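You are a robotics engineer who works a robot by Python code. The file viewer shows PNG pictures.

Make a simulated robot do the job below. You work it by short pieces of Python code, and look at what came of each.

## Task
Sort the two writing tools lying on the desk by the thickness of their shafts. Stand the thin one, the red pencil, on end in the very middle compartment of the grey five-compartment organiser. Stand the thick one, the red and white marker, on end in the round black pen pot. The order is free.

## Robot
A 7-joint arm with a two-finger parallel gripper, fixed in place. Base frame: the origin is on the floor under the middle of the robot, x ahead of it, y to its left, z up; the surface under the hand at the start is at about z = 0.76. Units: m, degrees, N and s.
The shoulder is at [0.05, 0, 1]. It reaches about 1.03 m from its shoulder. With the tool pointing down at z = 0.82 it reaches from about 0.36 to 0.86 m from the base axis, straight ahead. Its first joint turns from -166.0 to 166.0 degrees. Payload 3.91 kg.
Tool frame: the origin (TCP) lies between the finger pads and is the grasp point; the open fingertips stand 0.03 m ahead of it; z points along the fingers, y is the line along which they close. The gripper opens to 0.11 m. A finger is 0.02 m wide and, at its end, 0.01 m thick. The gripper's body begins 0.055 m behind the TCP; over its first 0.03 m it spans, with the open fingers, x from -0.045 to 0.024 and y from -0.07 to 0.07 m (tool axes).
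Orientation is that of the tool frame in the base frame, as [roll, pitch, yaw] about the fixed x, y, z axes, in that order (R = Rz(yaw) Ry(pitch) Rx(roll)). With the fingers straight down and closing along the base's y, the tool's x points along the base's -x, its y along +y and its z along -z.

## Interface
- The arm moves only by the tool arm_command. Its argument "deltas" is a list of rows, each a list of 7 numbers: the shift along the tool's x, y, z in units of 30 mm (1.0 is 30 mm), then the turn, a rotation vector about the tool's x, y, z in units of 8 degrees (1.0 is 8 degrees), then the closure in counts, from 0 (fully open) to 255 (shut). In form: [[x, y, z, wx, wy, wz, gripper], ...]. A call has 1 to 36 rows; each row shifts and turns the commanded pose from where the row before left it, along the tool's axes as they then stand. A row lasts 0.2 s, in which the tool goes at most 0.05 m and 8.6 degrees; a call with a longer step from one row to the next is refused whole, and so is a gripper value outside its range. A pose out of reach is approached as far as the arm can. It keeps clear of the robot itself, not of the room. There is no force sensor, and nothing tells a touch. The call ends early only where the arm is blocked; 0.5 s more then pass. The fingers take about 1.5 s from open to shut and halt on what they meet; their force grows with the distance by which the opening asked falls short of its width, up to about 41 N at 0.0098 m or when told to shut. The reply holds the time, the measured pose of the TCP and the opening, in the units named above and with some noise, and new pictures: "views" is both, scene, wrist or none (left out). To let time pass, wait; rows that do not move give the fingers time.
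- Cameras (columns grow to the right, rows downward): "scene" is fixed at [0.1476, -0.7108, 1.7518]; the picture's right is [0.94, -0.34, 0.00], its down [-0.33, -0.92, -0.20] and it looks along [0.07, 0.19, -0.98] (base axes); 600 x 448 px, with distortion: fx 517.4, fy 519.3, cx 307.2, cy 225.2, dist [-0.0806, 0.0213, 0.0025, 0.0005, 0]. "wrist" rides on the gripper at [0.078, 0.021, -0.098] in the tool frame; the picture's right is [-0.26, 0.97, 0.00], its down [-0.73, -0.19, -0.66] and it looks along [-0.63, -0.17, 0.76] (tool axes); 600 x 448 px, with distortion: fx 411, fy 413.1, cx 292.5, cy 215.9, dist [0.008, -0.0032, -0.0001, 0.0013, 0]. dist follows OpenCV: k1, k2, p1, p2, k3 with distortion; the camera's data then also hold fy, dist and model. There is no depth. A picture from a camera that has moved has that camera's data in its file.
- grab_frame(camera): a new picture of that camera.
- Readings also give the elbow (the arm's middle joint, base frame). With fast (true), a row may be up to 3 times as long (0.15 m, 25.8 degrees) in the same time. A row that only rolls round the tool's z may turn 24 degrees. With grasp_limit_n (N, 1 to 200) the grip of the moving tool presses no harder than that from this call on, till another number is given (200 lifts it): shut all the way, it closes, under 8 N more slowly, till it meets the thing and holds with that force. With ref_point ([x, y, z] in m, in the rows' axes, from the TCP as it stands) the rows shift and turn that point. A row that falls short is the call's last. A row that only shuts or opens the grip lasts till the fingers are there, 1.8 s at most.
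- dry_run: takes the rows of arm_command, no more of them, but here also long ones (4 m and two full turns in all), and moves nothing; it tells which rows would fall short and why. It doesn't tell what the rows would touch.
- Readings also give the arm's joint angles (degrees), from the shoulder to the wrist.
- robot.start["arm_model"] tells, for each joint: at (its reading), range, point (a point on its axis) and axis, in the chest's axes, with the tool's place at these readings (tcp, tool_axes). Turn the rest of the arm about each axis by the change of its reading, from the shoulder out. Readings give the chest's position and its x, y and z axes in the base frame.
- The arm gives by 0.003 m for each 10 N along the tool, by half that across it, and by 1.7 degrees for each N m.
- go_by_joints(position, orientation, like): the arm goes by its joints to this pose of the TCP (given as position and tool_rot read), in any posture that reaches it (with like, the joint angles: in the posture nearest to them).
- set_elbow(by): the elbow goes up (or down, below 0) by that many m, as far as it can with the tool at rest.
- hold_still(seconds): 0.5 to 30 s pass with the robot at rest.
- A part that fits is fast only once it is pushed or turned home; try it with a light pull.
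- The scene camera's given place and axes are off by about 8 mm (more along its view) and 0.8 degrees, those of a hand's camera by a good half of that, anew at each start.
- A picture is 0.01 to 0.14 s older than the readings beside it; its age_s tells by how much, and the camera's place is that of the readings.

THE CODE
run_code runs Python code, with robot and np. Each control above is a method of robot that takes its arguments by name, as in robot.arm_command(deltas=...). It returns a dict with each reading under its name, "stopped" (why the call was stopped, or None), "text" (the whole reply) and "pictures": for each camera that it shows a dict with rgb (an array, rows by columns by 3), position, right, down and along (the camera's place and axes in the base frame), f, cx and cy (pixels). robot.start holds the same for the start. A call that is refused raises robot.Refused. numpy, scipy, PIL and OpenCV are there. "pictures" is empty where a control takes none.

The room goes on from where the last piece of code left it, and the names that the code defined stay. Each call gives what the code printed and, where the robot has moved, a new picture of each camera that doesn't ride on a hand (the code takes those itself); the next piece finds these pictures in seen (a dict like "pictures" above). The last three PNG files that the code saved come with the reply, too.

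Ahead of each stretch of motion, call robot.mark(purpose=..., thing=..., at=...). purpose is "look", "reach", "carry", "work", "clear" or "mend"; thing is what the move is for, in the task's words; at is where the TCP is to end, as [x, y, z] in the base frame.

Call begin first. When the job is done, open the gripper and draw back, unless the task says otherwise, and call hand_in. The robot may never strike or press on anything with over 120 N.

Request:
begin()

```text
The code runs in /workdir/runs/start0.
clock: 0.0
position: [0.0737, -0.4537, 1.1623]
tool_rot: [179.9, 0.0, 180.0]
finger_gap: 0.1101
joint angles: [87.2, 2.2, 0.2, 100.5, 0.0, 77.3, -87.1]
elbow: [0.0539, -0.055, 1.4198]
chest position: [-0.0003, 0.0001, 0.9993]
chest axes: [[1.0, 0.0, 0.0], [0.0, 1.0, 0.0], [0.0, 0.0, 1.0]]
at 0 s; pictures: scene
```

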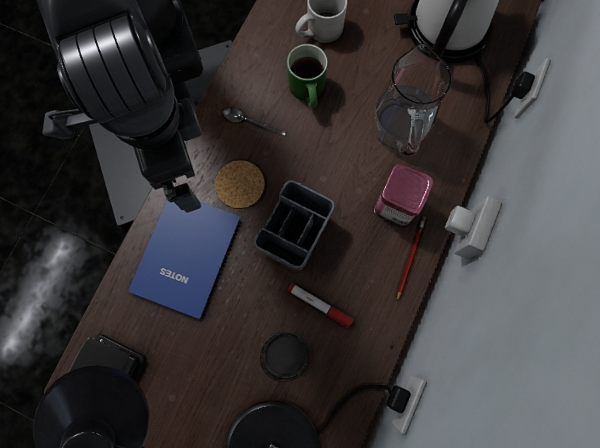

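```python
import pprint, cv2
from PIL import Image
s=robot.start
print({k:(v if k!='pictures' else None) for k,v in s.items()})
for k,p in s['pictures'].items():
    print(k,{a:b for a,b in p.items() if a!='rgb'})
r=robot.grab_frame(camera='wrist')
print(r['text'])
for k,p in r['pictures'].items():
    print(k,{a:b for a,b in p.items() if a!='rgb'})
Image.fromarray(r['pictures']['wrist']['rgb']).resize((1200,896),Image.LANCZOS).save('w0.png')
sc=s['pictures']['scene']['rgb']
Image.fromarray(sc).resize((1500,1120),Image.LANCZOS).save('s0.png')
g=(255*(sc/255.)**0.6).astype(np.uint8)
Image.fromarray(g[150:400,220:470]).resize((1250,1250),Image.LANCZOS).save('s0c.png')
```

```text
{'stopped': None, 'text': 'clock: 0.0\nposition: [0.0737, -0.4537, 1.1623]\ntool_rot: [179.9, 0.0, 180.0]\nfinger_gap: 0.1101\njoint angles: [87.2, 2.2, 0.2, 100.5, 0.0, 77.3, -87.1]\nelbow: [0.0539, -0.055, 1.4198]\nchest position: [-0.0003, 0.0001, 0.9993]\nchest axes: [[1.0, 0.0, 0.0], [0.0, 1.0, 0.0], [0.0, 0.0, 1.0]]', 'clock': 0.0, 'position': [0.0737, -0.4537, 1.1623], 'tool_rot': [179.9, 0.0, 180.0], 'finger_gap': 0.1101, 'joint angles': [87.2, 2.2, 0.2, 100.5, 0.0, 77.3, -87.1], 'elbow': [0.0539, -0.055, 1.4198], 'chest position': [-0.0003, 0.0001, 0.9993], 'chest axes': [[1.0, 0.0, 0.0], [0.0, 1.0, 0.0], [0.0, 0.0, 1.0]], 'pictures': None, 'arm_model': {'at': [87.25, 2.23, 0.16, 100.5, -0.01, 77.27, -87.09], 'range': [[-164.0, 164.0], [-84.0, 118.0], [-147.0, 147.0], [2.0, 147.0], [-164.0, 164.0], [-115.0, 115.0], [-172.0, 172.0]], 'point': [[0.05, 0.0, -0.1798], [0.05, 0.0, 0.0002], [0.0502, -0.0049, 0.1261], [0.0528, -0.0558, 0.4184], [0.0595, -0.1892, 0.4288], [0.073, -0.4542, 0.3689], [0.073, -0.4542, 0.2989]], 'axis': [[0.0, 0.0, -1.0], [0.9988, 0.048, 0.0], [0.0018, -0.0388, 0.9992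], [0.9987, 0.0507, 0.0001], [0.0495, -0.9742, -0.2203], [0.9987, 0.0508, 0.0], [0.0, -0.0001, -1.0]], 'slides': [False, False, False, False, False, False, False], 'tcp': [0.073, -0.4542, 0.1639], 'tool_axes': [[-1.0, -0.0001, 0.0], [-0.0001, 1.0, -0.0001], [0.0, -0.0001, -1.0]]}}
scene {'position': array([ 0.1476, -0.7108,  1.7518]), 'right': array([ 0.9411, -0.3381,  0.    ]), 'down': array([-0.3314, -0.9224, -0.1984]), 'along': array([ 0.0671,  0.1867, -0.9801]), 'f': 517.4, 'cx': 307.2, 'cy': 225.2, 'fy': 519.3, 'dist': array([-0.0806,  0.0213,  0.0025,  0.0005,  0.    ]), 'model': 'radial', 'age_s': 0.018}
wrist {'position': array([-0.0046, -0.4332,  1.2607]), 'right': array([2.577e-01, 9.662e-01, 3.000e-04]), 'down': array([ 0.7301, -0.1949,  0.655 ]), 'along': array([ 0.6329, -0.1687, -0.7556]), 'f': 411.0, 'cx': 292.5, 'cy': 215.9, 'fy': 413.1, 'dist': array([ 0.008 , -0.0032, -0.0001,  0.0013,  0.    ]), 'model': 'radial', 'age_s': 0.044}
taken
wrist {'position': array([-0.0046, -0.4332,  1.2607]), 'right': array([2.577e-01, 9.662e-01, 3.000e-04]), 'down': array([ 0.7301, -0.1949,  0.655 ]), 'along': array([ 0.6329, -0.1687, -0.7556]), 'f': 411.0, 'cx': 292.5, 'cy': 215.9, 'fy': 413.1, 'dist': array([ 0.008 , -0.0032, -0.0001,  0.0013,  0.    ]), 'model': 'radial', 'age_s': 0.044}
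at 0 s; pictures: w0.png, s0.png, s0c.png
```

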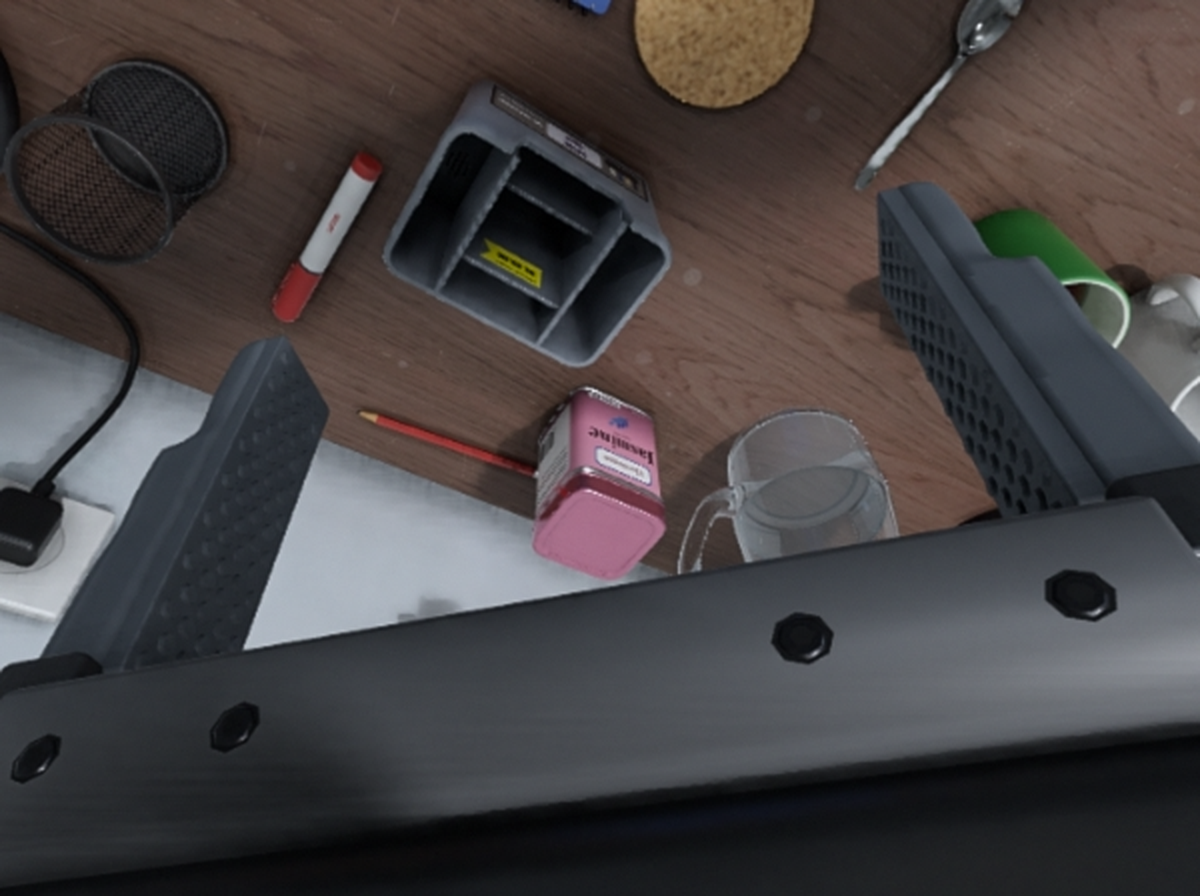

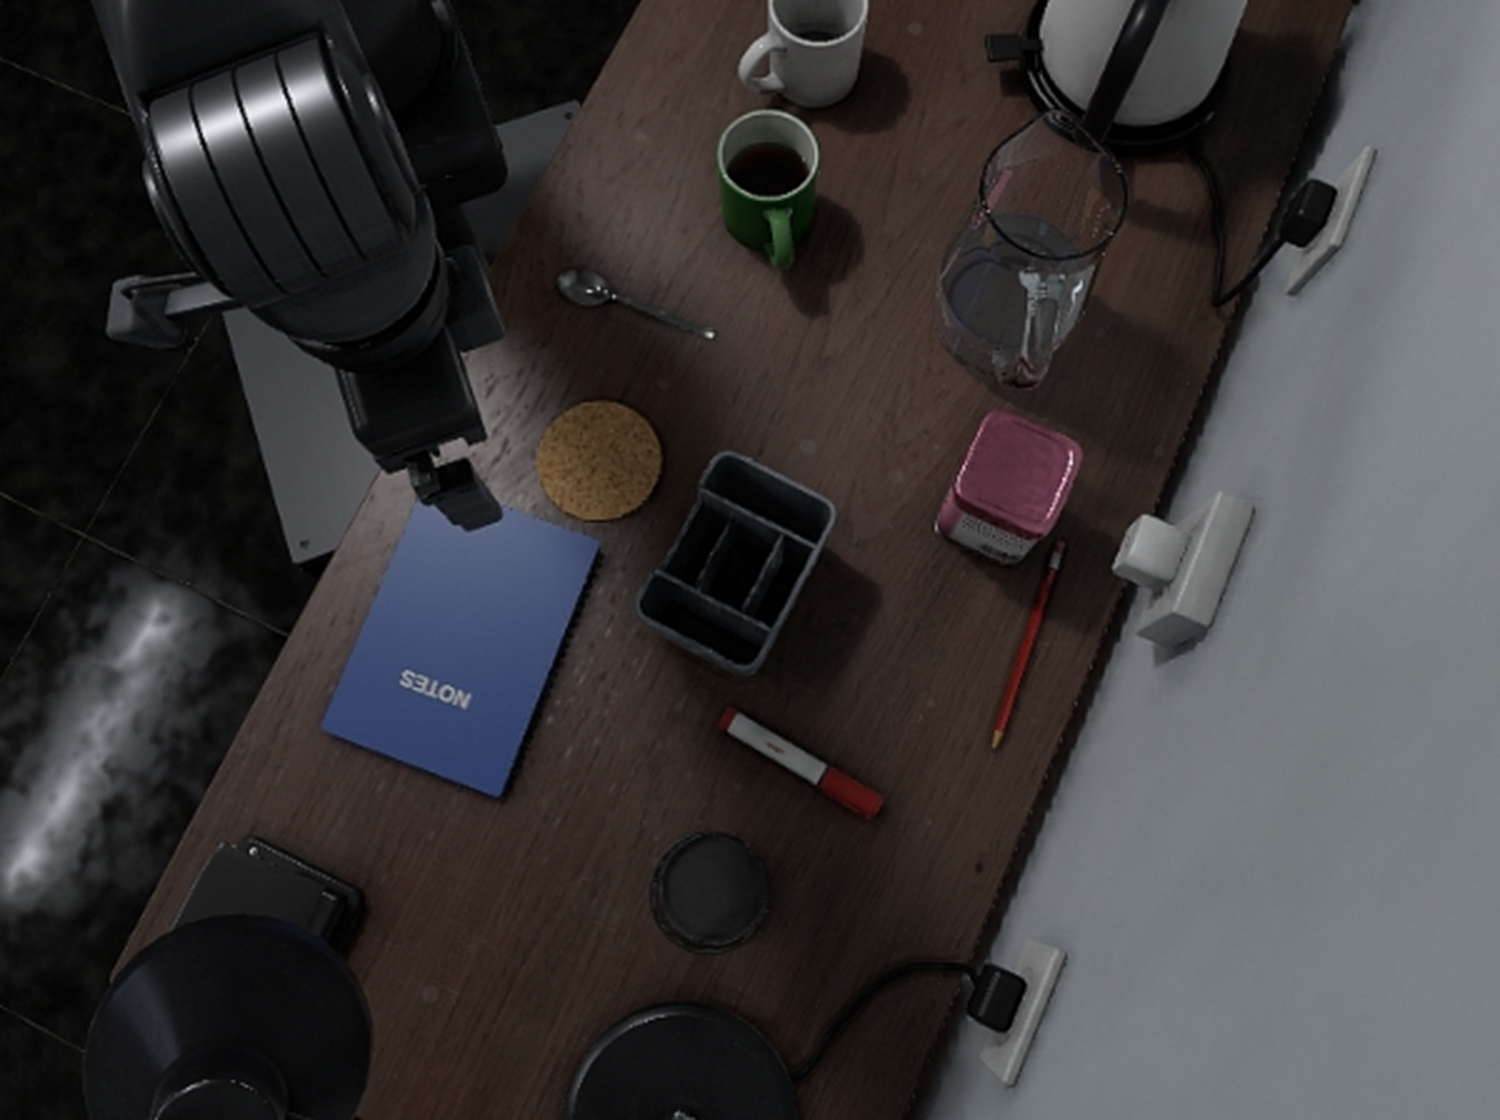

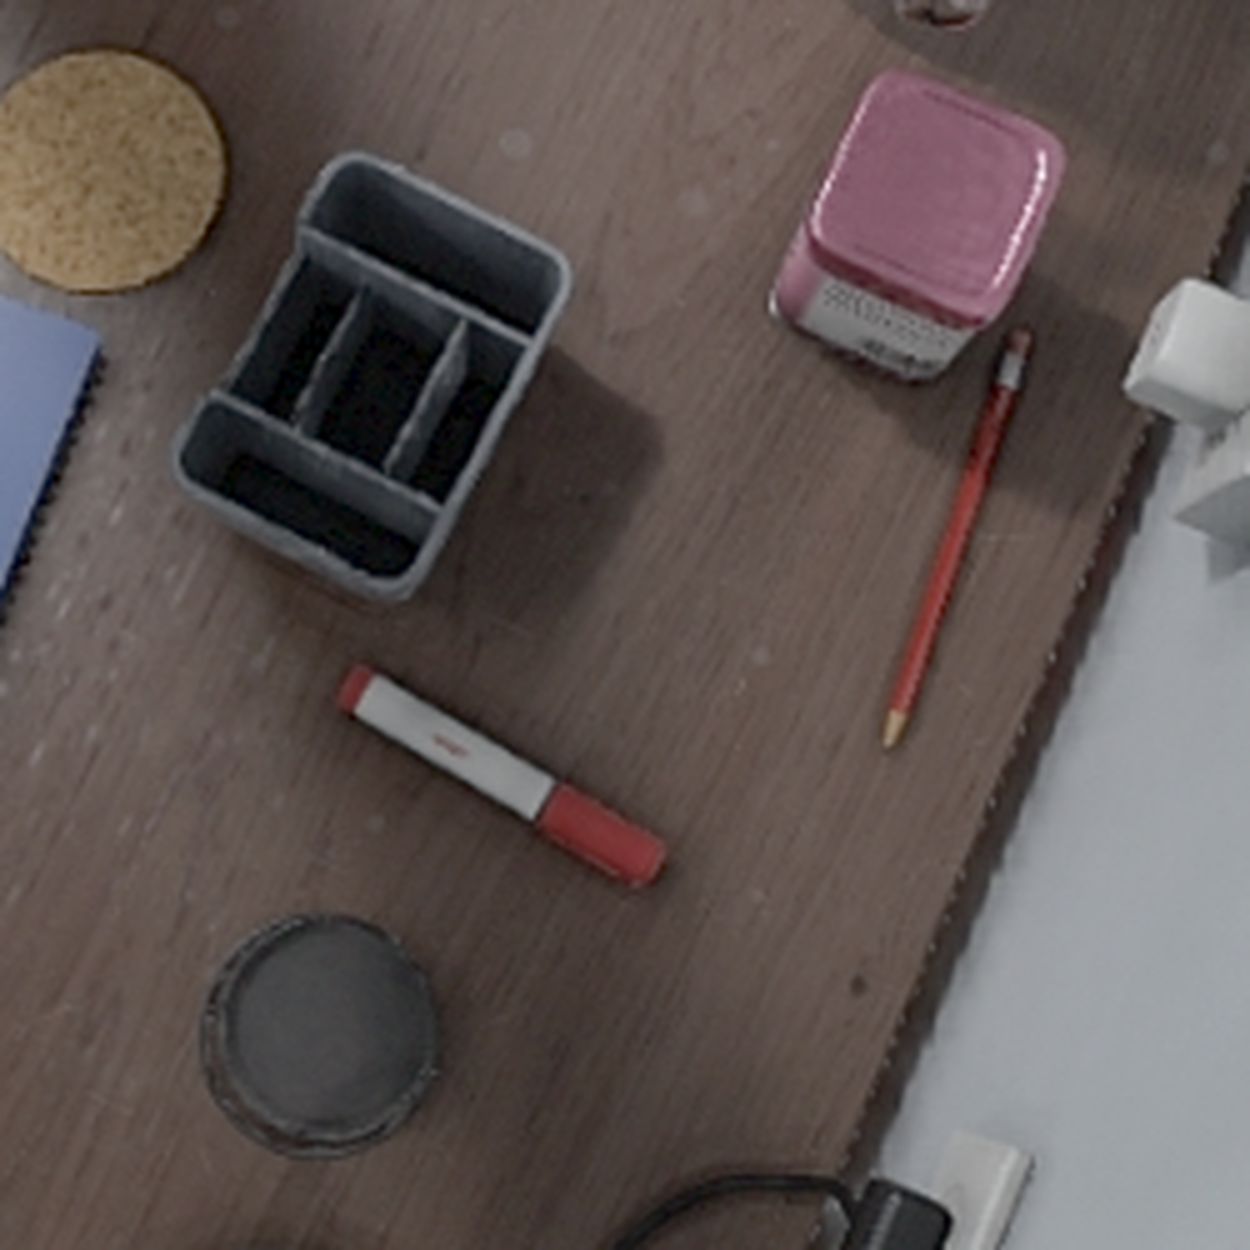

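```python
from scipy.spatial.transform import Rotation as Rot
S0=robot.start['pictures']['scene']; W0=r['pictures']['wrist']
def K(p): return np.array([[p['f'],0,p['cx']],[0,p['fy'],p['cy']],[0,0,1.]])
def Rc(p):
    M=np.array([p['right'],p['down'],p['along']]).T
    u,_,vt=np.linalg.svd(M); return u@vt
def ray(p,uv):
    n=cv2.undistortPoints(np.array([[uv]],float),K(p),np.array(p['dist'],float))[0,0]
    d=Rc(p)@np.array([n[0],n[1],1.]); return np.array(p['position']),d/np.linalg.norm(d)
def onz(p,uv,z):
    o,d=ray(p,uv); return o+d*(z-o[2])/d[2]
def proj(p,X):
    X=np.atleast_2d(np.array(X,float)); Xc=(X-p['position'])@Rc(p)
    return cv2.projectPoints(Xc,np.zeros(3),np.zeros(3),K(p),np.array(p['dist'],float))[0][:,0]
def tri(*obs):
    A=np.zeros((3,3));b=np.zeros(3);rs=[]
    for p,uv in obs:
        o,d=ray(p,uv);M=np.eye(3)-np.outer(d,d);A+=M;b+=M@o;rs.append((o,M))
    X=np.linalg.solve(A,b);return X,[round(float(np.linalg.norm(M@(X-o))),4) for o,M in rs]
np.set_printoptions(precision=4,suppress=True,linewidth=150)
def crop(p,x0,y0,x1,y1,k,name,gam=0.65,pts=None):
    g=(255*(p['rgb']/255.)**gam).astype(np.uint8)[y0:y1,x0:x1]
    im=cv2.resize(g,None,fx=k,fy=k,interpolation=cv2.INTER_CUBIC)
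    step=10 if k>=5 else (20 if k>=3 else 50)
    for x in range((x0//step+1)*step,x1,step):
        X=int((x-x0+.5)*k); cv2.line(im,(X,0),(X,8),(255,255,0),1); cv2.putText(im,str(x),(X-12,20),0,0.38,(255,255,0),1)
    for y in range((y0//step+1)*step,y1,step):
        Y=int((y-y0+.5)*k); cv2.line(im,(0,Y),(8,Y),(255,255,0),1); cv2.putText(im,str(y),(10,Y+4),0,0.38,(255,255,0),1)
    if pts is not None:
        for u,v in pts: cv2.circle(im,(int((u-x0+.5)*k),int((v-y0+.5)*k)),2,(0,255,0),-1)
    Image.fromarray(im).save(name)
c5=lambda x,y:(220+x/5-.5,150+y/5-.5)
w2=lambda x,y:(x/2-.5,y/2-.5)
P={'pencil tip':(c5(888,750),w2(357,413)),
'marker tail':(c5(348,686),w2(370,158)),
'marker cap':(c5(657,866),w2(285,316)),
'marker joint':(c5(550,803),w2(310,268)),
'coaster':(c5(107,168),w2(722,22)),
'spoon end':((716/2.5-.5,335/2.5-.5),w2(858,187)),
'org div SE':(c5(443,512),w2(437,293)),
'org div NE':(c5(535,343),w2(538,345)),
'org div SW':(c5(212,396),w2(520,143)),
'org div NW':(c5(302,230),w2(625,210)),
'pot top':(c5(320,1036),w2(90,189)),
'pot bot':(c5(330,1020),w2(156,130)),
'tin top':(c5(937,195),w2(598,532)),
}
for k,(a,b) in P.items(): print(k,*tri((S0,a),(W0,b)), onz(S0,a,0.76), onz(W0,b,0.76))
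crop(W0,170,20,360,200,6,'a.png')
crop(S0,240,165,350,280,10,'b.png',0.5)
crop(W0,0,10,200,180,6,'c.png')
```

```text
pencil tip [ 0.3309 -0.71    0.776 ] [0.0075, 0.0075] [ 0.3281 -0.7152  0.76  ] [ 0.3482 -0.7144  0.76  ]
marker tail [ 0.1499 -0.6182  0.7717] [0.0091, 0.0091] [ 0.1425 -0.6226  0.76  ] [ 0.1613 -0.6172  0.76  ]
marker cap [ 0.2357 -0.7201  0.7779] [0.0091, 0.0091] [ 0.2299 -0.7258  0.76  ] [ 0.2524 -0.7254  0.76  ]
marker joint [ 0.206  -0.6852  0.7789] [0.0088, 0.0088] [ 0.2    -0.6901  0.76  ] [ 0.2218 -0.6898  0.76  ]
coaster [ 0.1253 -0.4017  0.7959] [0.0075, 0.0075] [ 0.12   -0.3968  0.76  ] [ 0.1406 -0.3928  0.76  ]
spoon end [ 0.2376 -0.3368  0.7962] [0.0056, 0.0056] [ 0.2389 -0.3285  0.76  ] [ 0.2596 -0.3236  0.76  ]
org div SE [ 0.2    -0.5806  0.865 ] [0.0085, 0.0085] [ 0.1994 -0.5719  0.76  ] [ 0.2627 -0.6128  0.76  ]
org div NE [ 0.2488 -0.536   0.8657] [0.007, 0.007] [ 0.2559 -0.5213  0.76  ] [ 0.3232 -0.5572  0.76  ]
org div SW [ 0.1372 -0.5124  0.8518] [0.008, 0.008] [ 0.1298 -0.4985  0.76  ] [ 0.1765 -0.5237  0.76  ]
org div NW [ 0.1848 -0.4682  0.858 ] [0.0061, 0.0061] [ 0.1848 -0.4473  0.76  ] [ 0.2363 -0.471   0.76  ]
pot top [ 0.1017 -0.7355  0.8523] [0.0076, 0.0076] [ 0.0894 -0.7417  0.76  ] [ 0.1339 -0.7994  0.76  ]
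pot bot [ 0.1024 -0.7338  0.7703] [0.0077, 0.0077] [ 0.0949 -0.7375  0.76  ] [ 0.1116 -0.7363  0.76  ]
tin top [ 0.3965 -0.5373  0.8815] [0.0059, 0.0059] [ 0.4275 -0.519   0.76  ] [ 0.5311 -0.5648  0.76  ]
at 0 s; pictures: a.png, b.png, c.png
```

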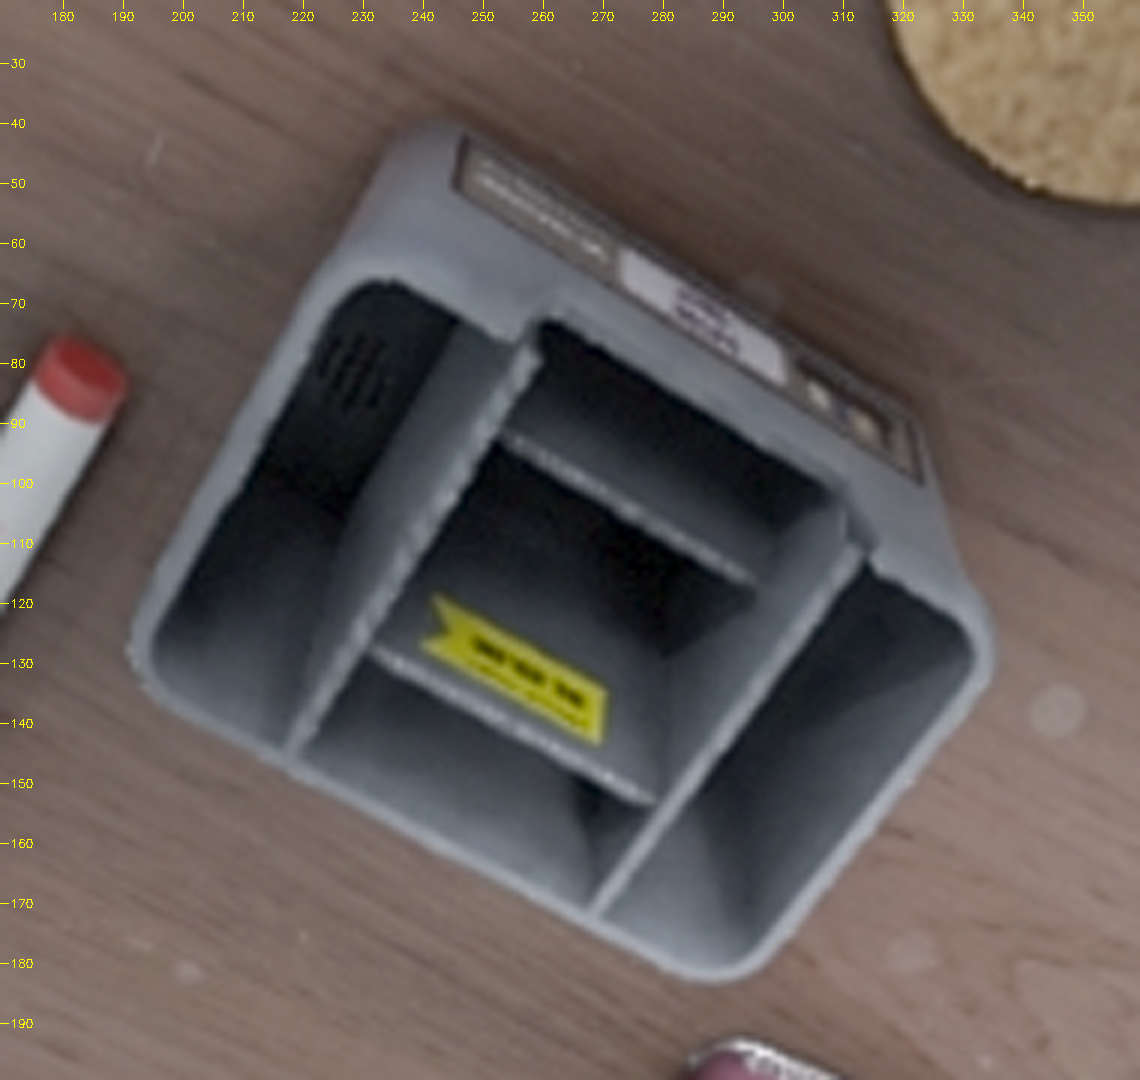

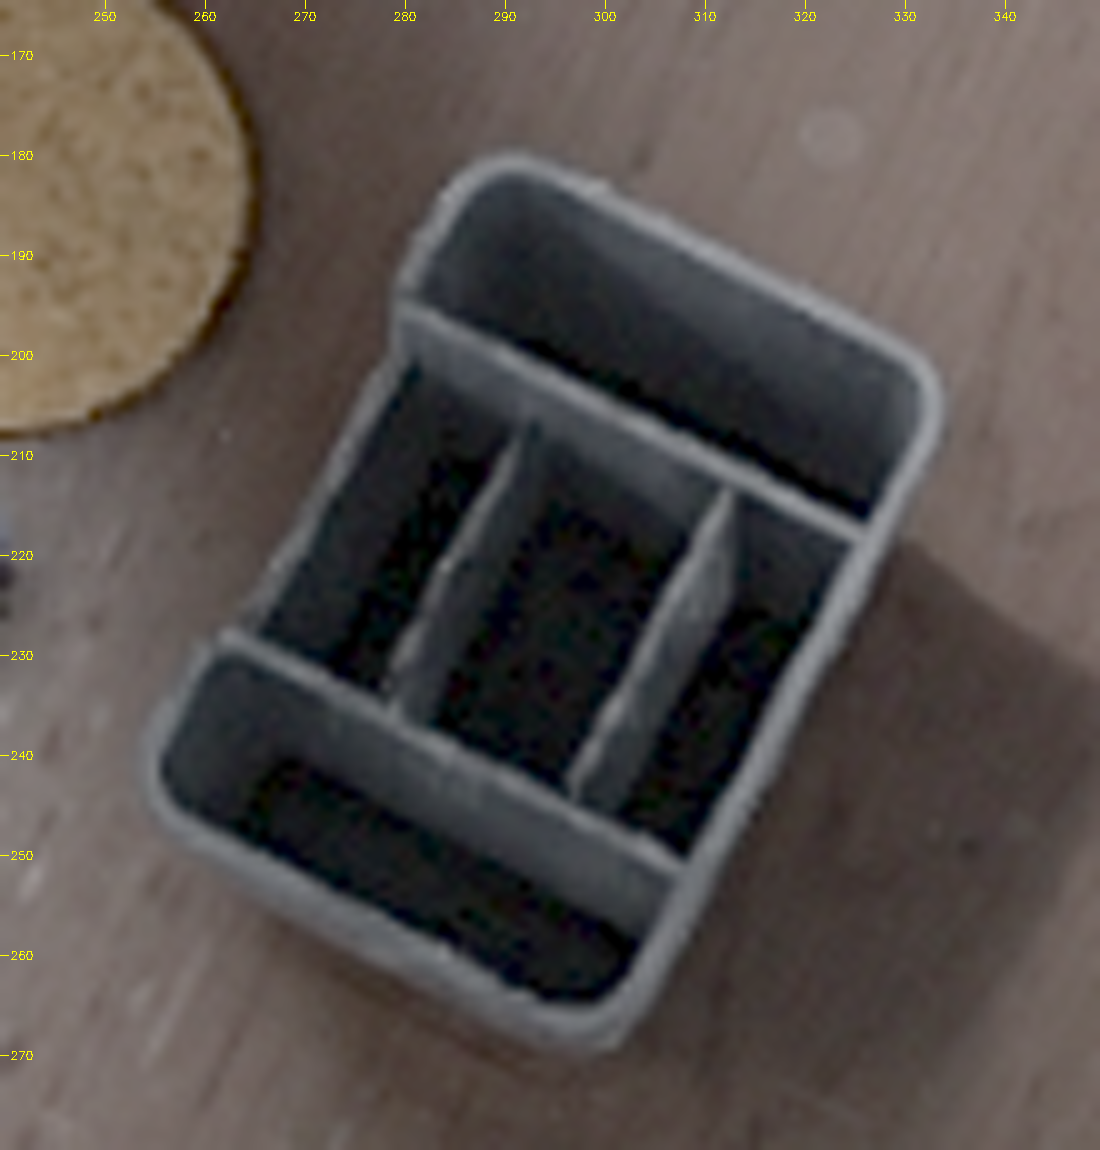

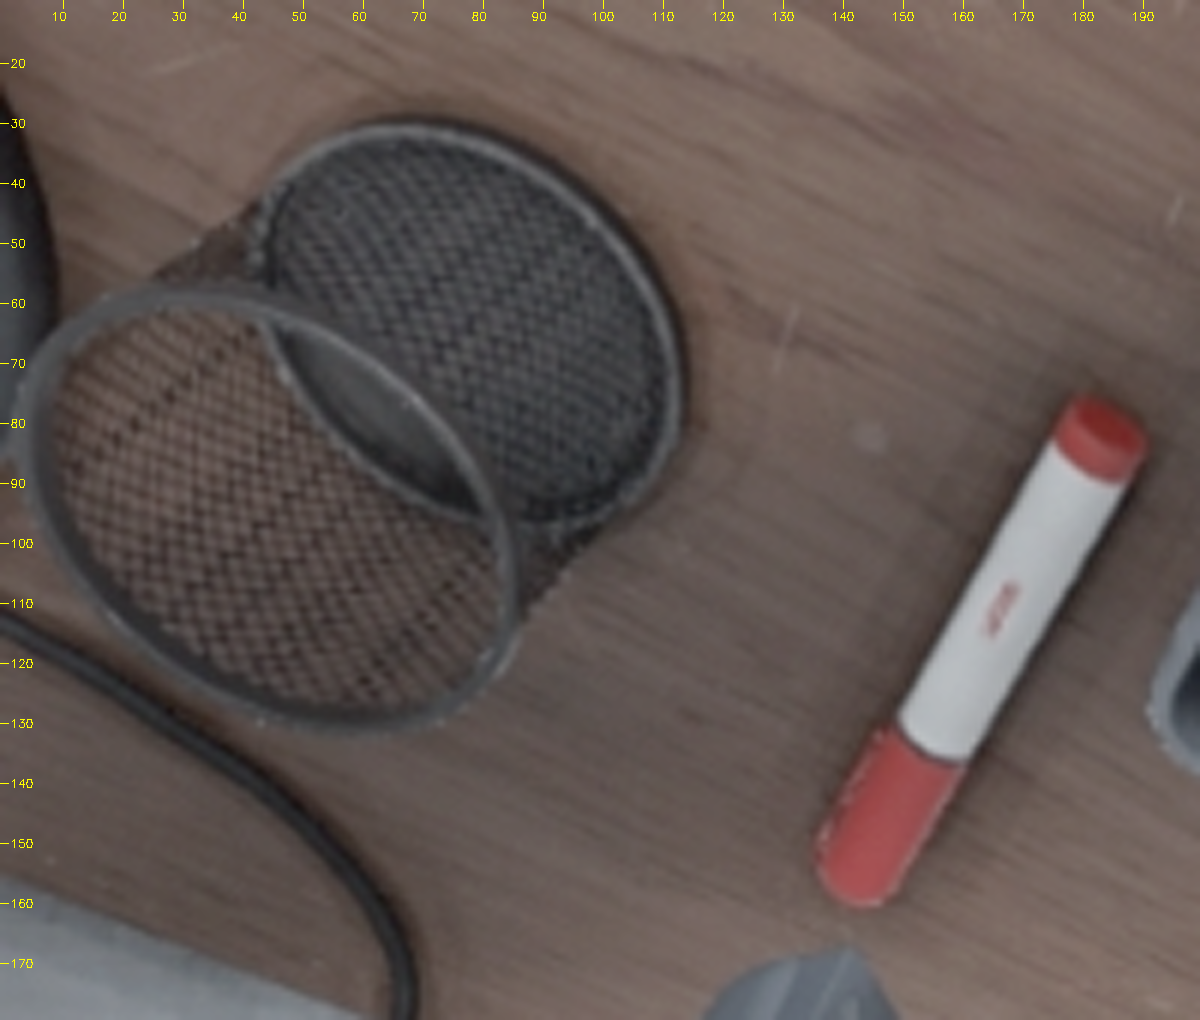

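```python
def ortho(p,z,xr,yr,res,name=None,gam=0.6,grid=0.05):
    xs=np.arange(xr[0],xr[1],res); ys=np.arange(yr[1],yr[0],-res)
    X,Y=np.meshgrid(xs,ys); Pw=np.stack([X.ravel(),Y.ravel(),np.full(X.size,z)],1)
    Xc=(Pw-p['position'])@Rc(p); x=Xc[:,0]/Xc[:,2]; y=Xc[:,1]/Xc[:,2]
    k1,k2,p1,p2,k3=p['dist']; r2=x*x+y*y; f=1+k1*r2+k2*r2*r2
    u=(x*f+2*p1*x*y+p2*(r2+2*x*x))*p['f']+p['cx']; v=(y*f+p1*(r2+2*y*y)+2*p2*x*y)*p['fy']+p['cy']
    u[Xc[:,2]<=0]=-10
    im=cv2.remap(p['rgb'],u.reshape(X.shape).astype(np.float32),v.reshape(X.shape).astype(np.float32),cv2.INTER_CUBIC)
    im=(255*(im/255.)**gam).astype(np.uint8)
    if grid:
        ov=im.copy()
        for gx in np.arange(np.ceil(xr[0]/grid)*grid,xr[1],grid):
            c=int(round((gx-xr[0])/res)); cv2.line(ov,(c,0),(c,im.shape[0]),(255,255,0),1); cv2.putText(im,'%.2f'%gx,(c+2,12),0,0.4,(255,255,0),1);cv2.putText(ov,'%.2f'%gx,(c+2,12),0,0.4,(255,255,0),1)
        for gy in np.arange(np.ceil(yr[0]/grid)*grid,yr[1],grid):
            c=int(round((yr[1]-gy)/res)); cv2.line(ov,(0,c),(im.shape[1],c),(255,255,0),1); cv2.putText(im,'%.2f'%gy,(2,c-2),0,0.4,(255,255,0),1);cv2.putText(ov,'%.2f'%gy,(2,c-2),0,0.4,(255,255,0),1)
        im=cv2.addWeighted(im,.75,ov,.25,0)
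    if name: Image.fromarray(im).save(name)
    return im
ortho(S0,0.76,(-0.4,0.75),(-1.1,0.0),0.001,'a.png')
ortho(W0,0.76,(-0.05,0.7),(-0.95,-0.2),0.00075,'b.png')
crop(S0,370,130,520,320,6,'c.png')
```

```text
at 0 s; pictures: a.png, b.png, c.png
```

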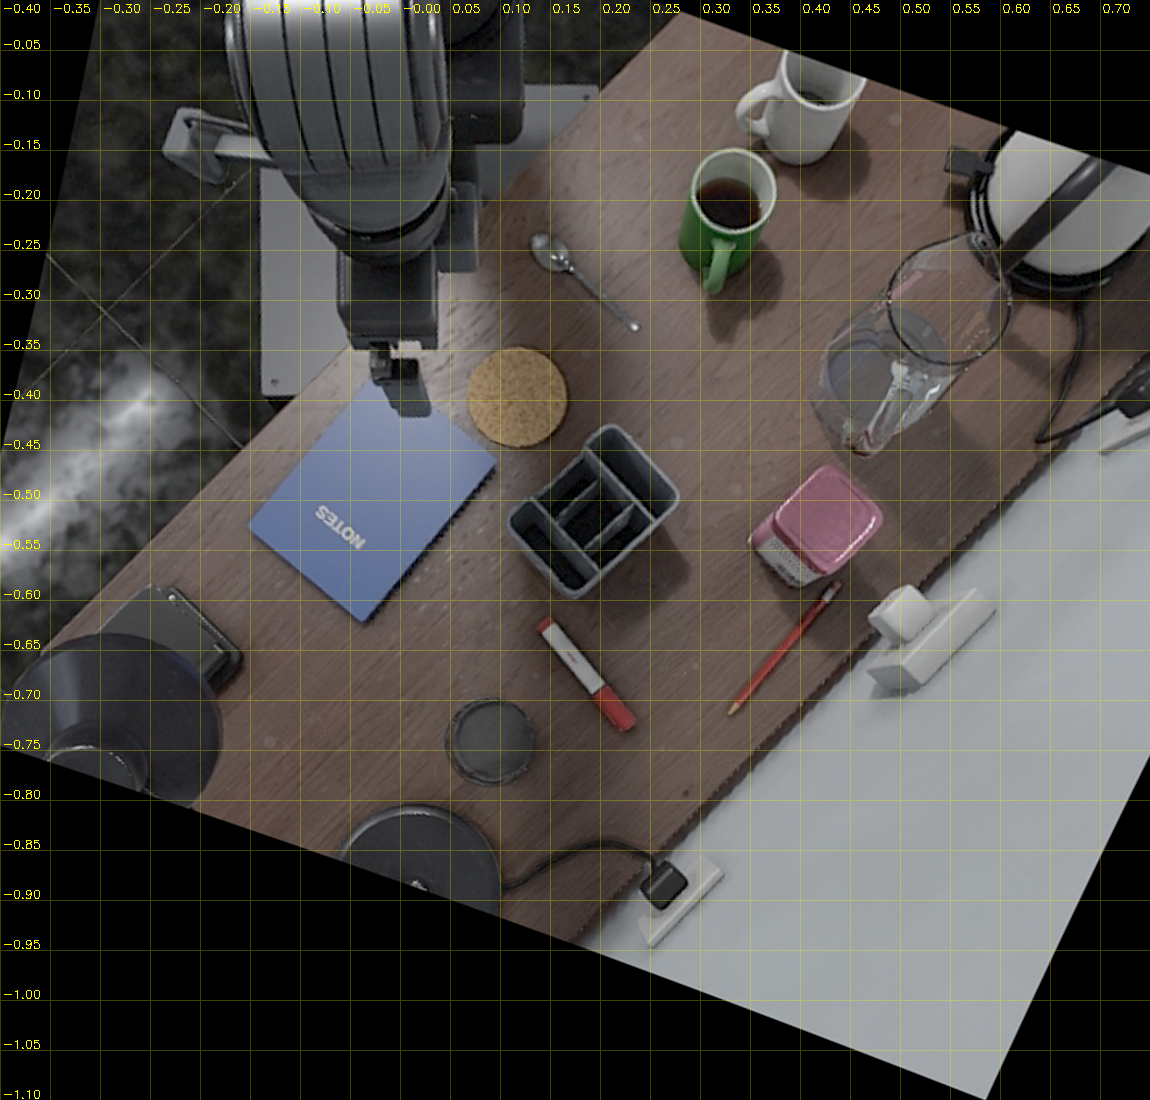

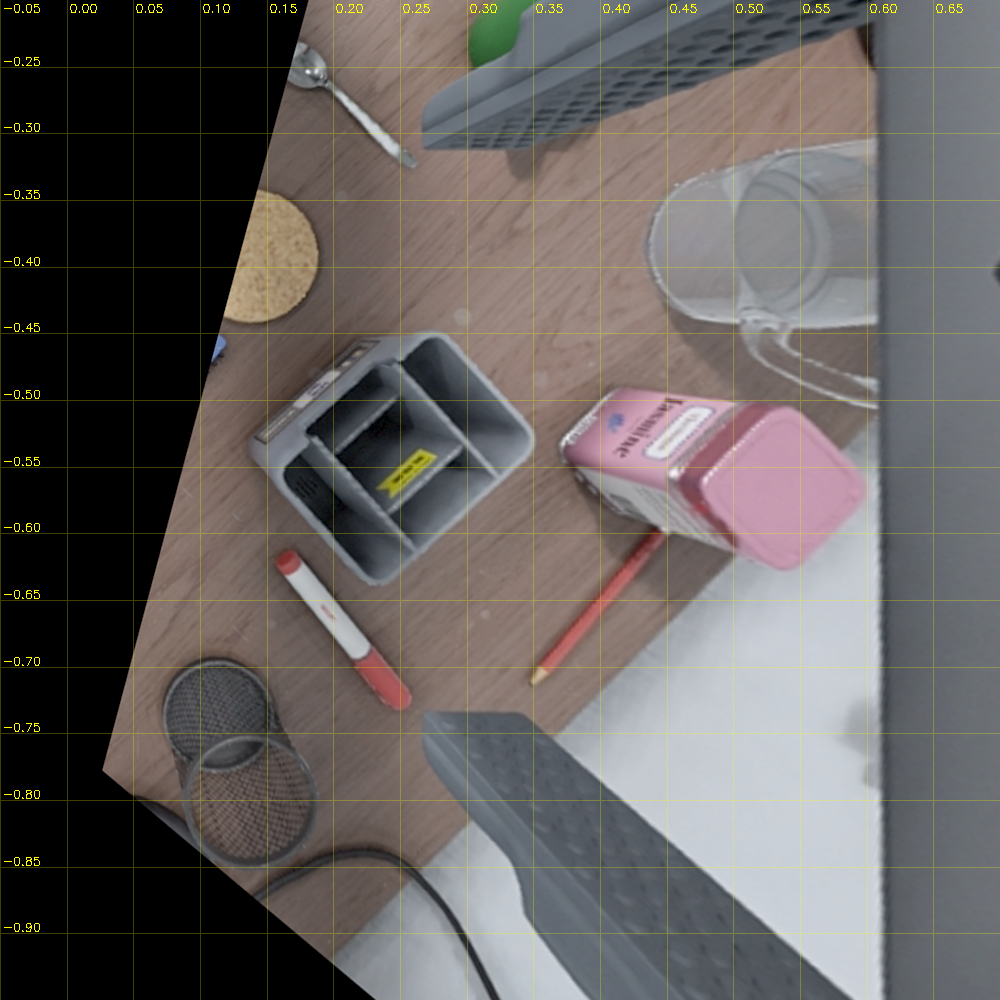

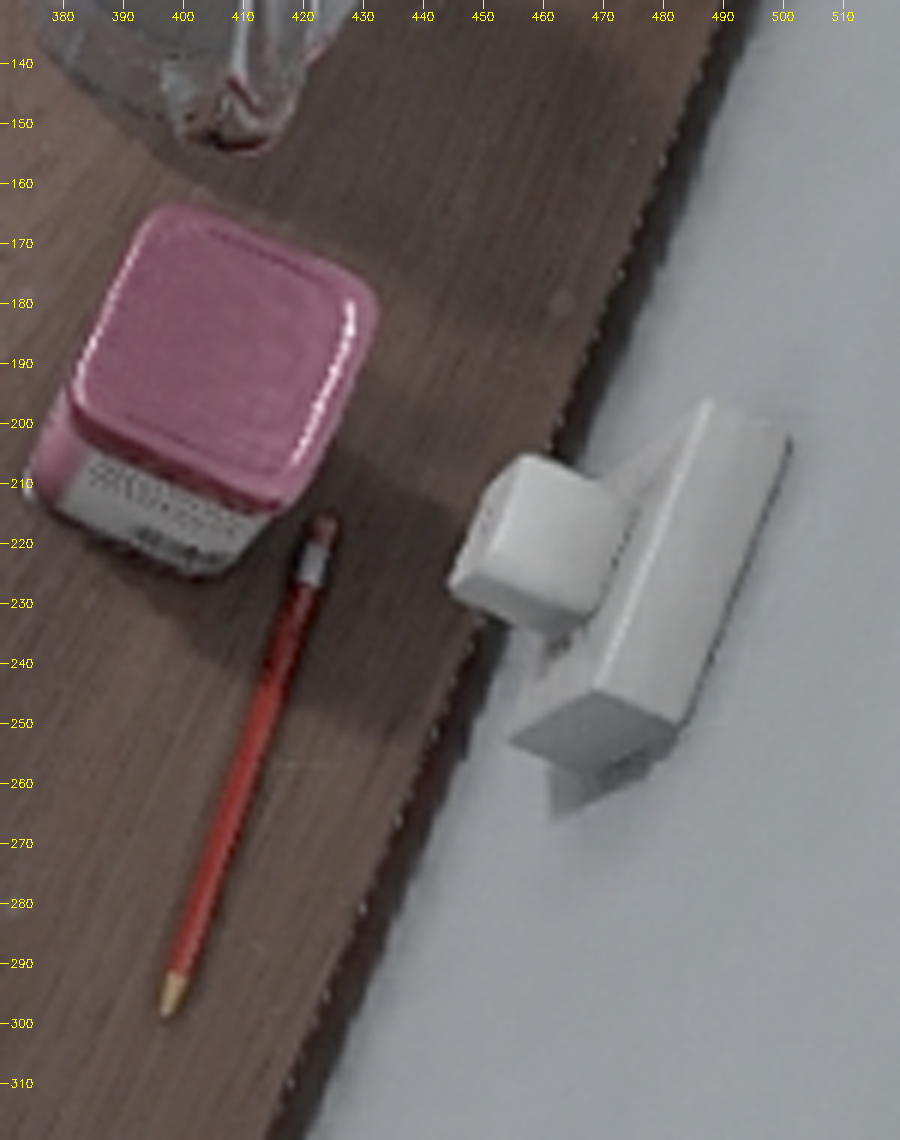

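```python
def pose(rd): return np.array(rd['position']), Rot.from_euler('xyz',rd['tool_rot'],degrees=True).as_matrix()
p0,R0=pose(robot.start)
def toolray(p,rd,uv):
    pp,RR=pose(rd); o,d=ray(p,uv); return RR.T@(o-pp),RR.T@d
def hit(od,ax,val):
    o,d=od; return o+d*(val-o[ax])/d[ax]
for nm,uv in [('bar R',w2(1160,500)),('bar L',w2(0,700)),('bar mid',w2(600,585))]:
    od=toolray(W0,robot.start,uv); print(nm,hit(od,2,-0.055),hit(od,0,0.024))
for nm,uv,y in [('Rtip +x',w2(878,194),.055),('Rtip -x',w2(880,280),.055),('Ltip +x',w2(287,338),-.055),('Ltip -x',w2(328,412),-.055),('R outer',w2(933,183),.065),('L outer',w2(245,347),-.065)]:
    od=toolray(W0,robot.start,uv); print(nm,hit(od,2,0.03),hit(od,1,y))
crop(W0,0,140,200,380,5,'a.png')
crop(W0,400,70,600,300,5,'b.png')
crop(S0,30,0,230,230,5,'c.png',0.5)
```

```text
bar R [ 0.0246  0.0506 -0.055 ] [ 0.024   0.0509 -0.0545]
bar L [ 0.0236 -0.0529 -0.055 ] [ 0.024  -0.0523 -0.0553]
bar mid [ 0.0256  0.0077 -0.055 ] [ 0.024   0.0074 -0.0537]
Rtip +x [0.0085 0.0517 0.03  ] [0.001  0.055  0.0439]
Rtip -x [-0.0081  0.0515  0.03  ] [-0.018   0.055   0.0447]
Ltip +x [ 0.0079 -0.0566  0.03  ] [ 0.0093 -0.055   0.0274]
Ltip -x [-0.0105 -0.0573  0.03  ] [-0.0079 -0.055   0.0262]
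R outer [0.0081 0.0604 0.03  ] [-0.0001  0.065   0.045 ]
L outer [ 0.0081 -0.0653  0.03  ] [ 0.0083 -0.065   0.0296]
at 0 s; pictures: a.png, b.png, c.png
```

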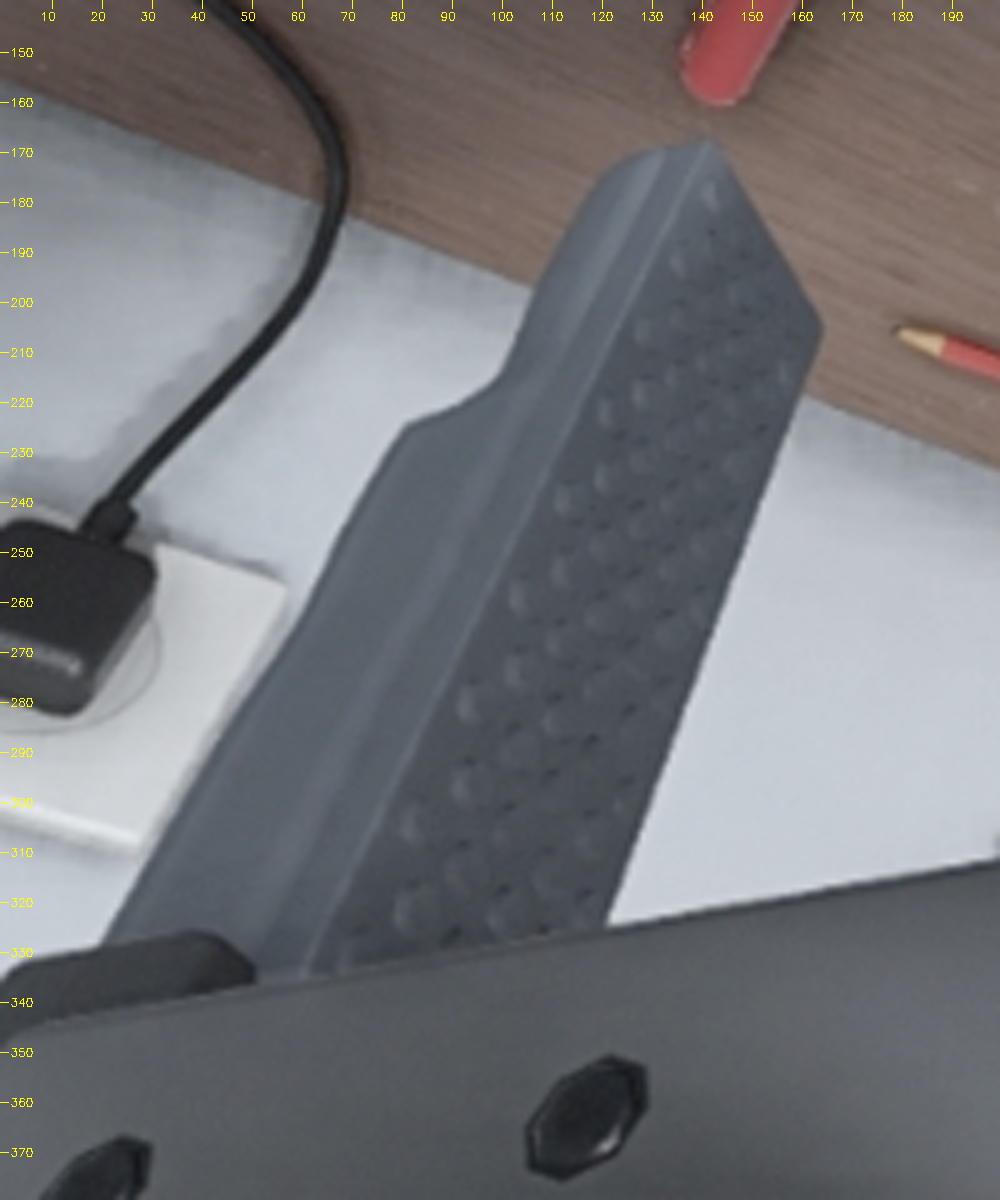

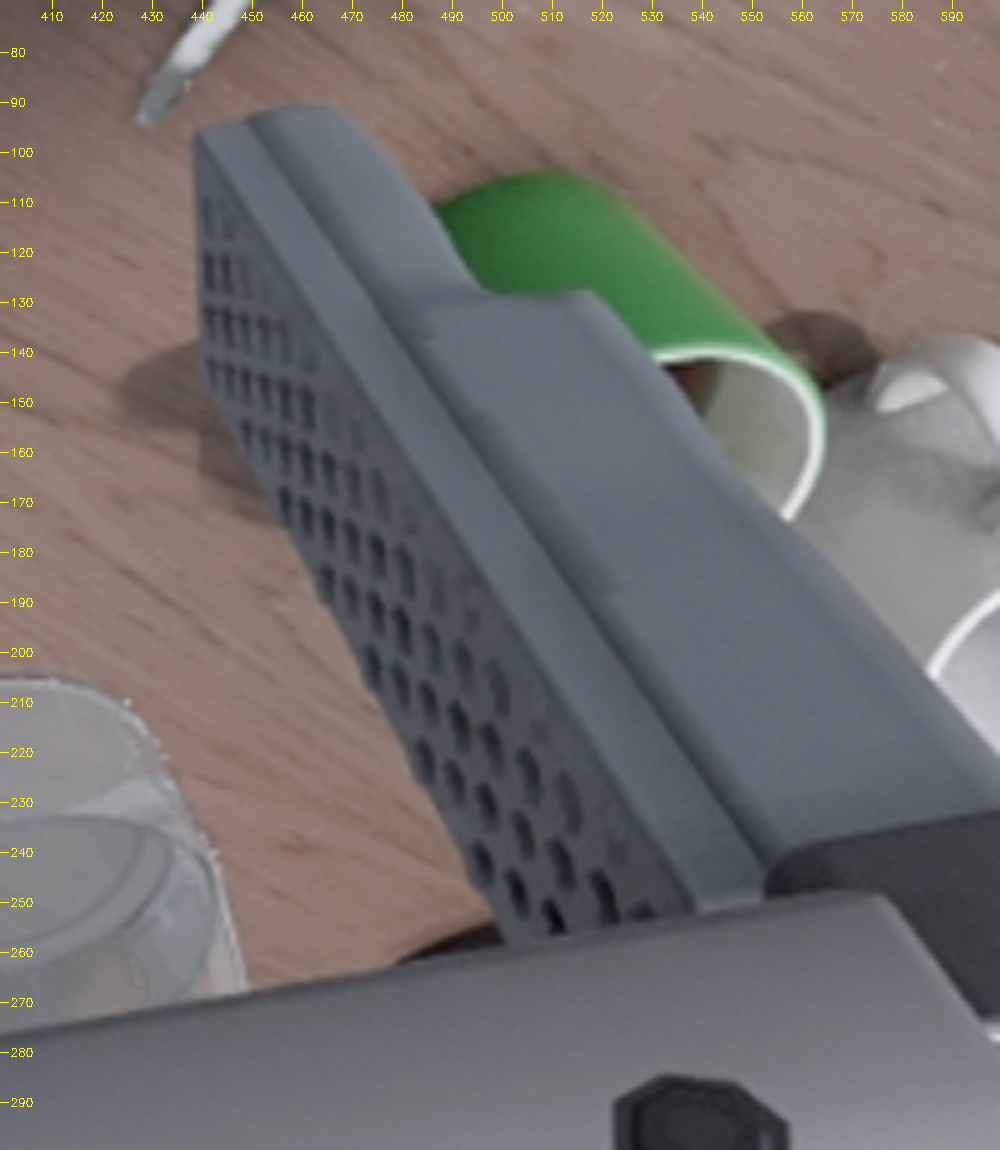

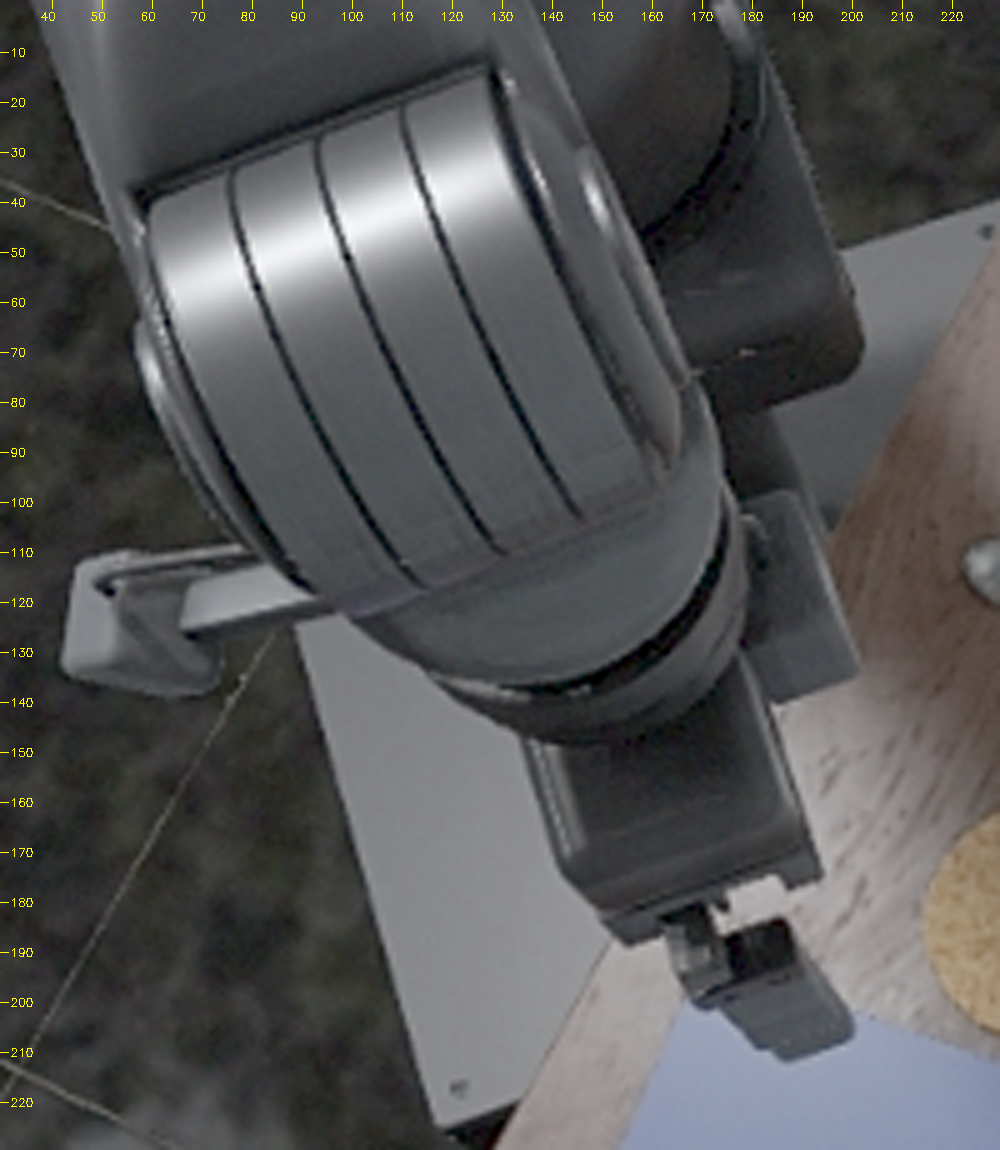

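```python
crop(S0,300,340,450,448,8,'a.png',0.7)
crop(S0,10,320,330,448,4,'b.png',0.45)
```

```text
at 0 s; pictures: a.png, b.png
```

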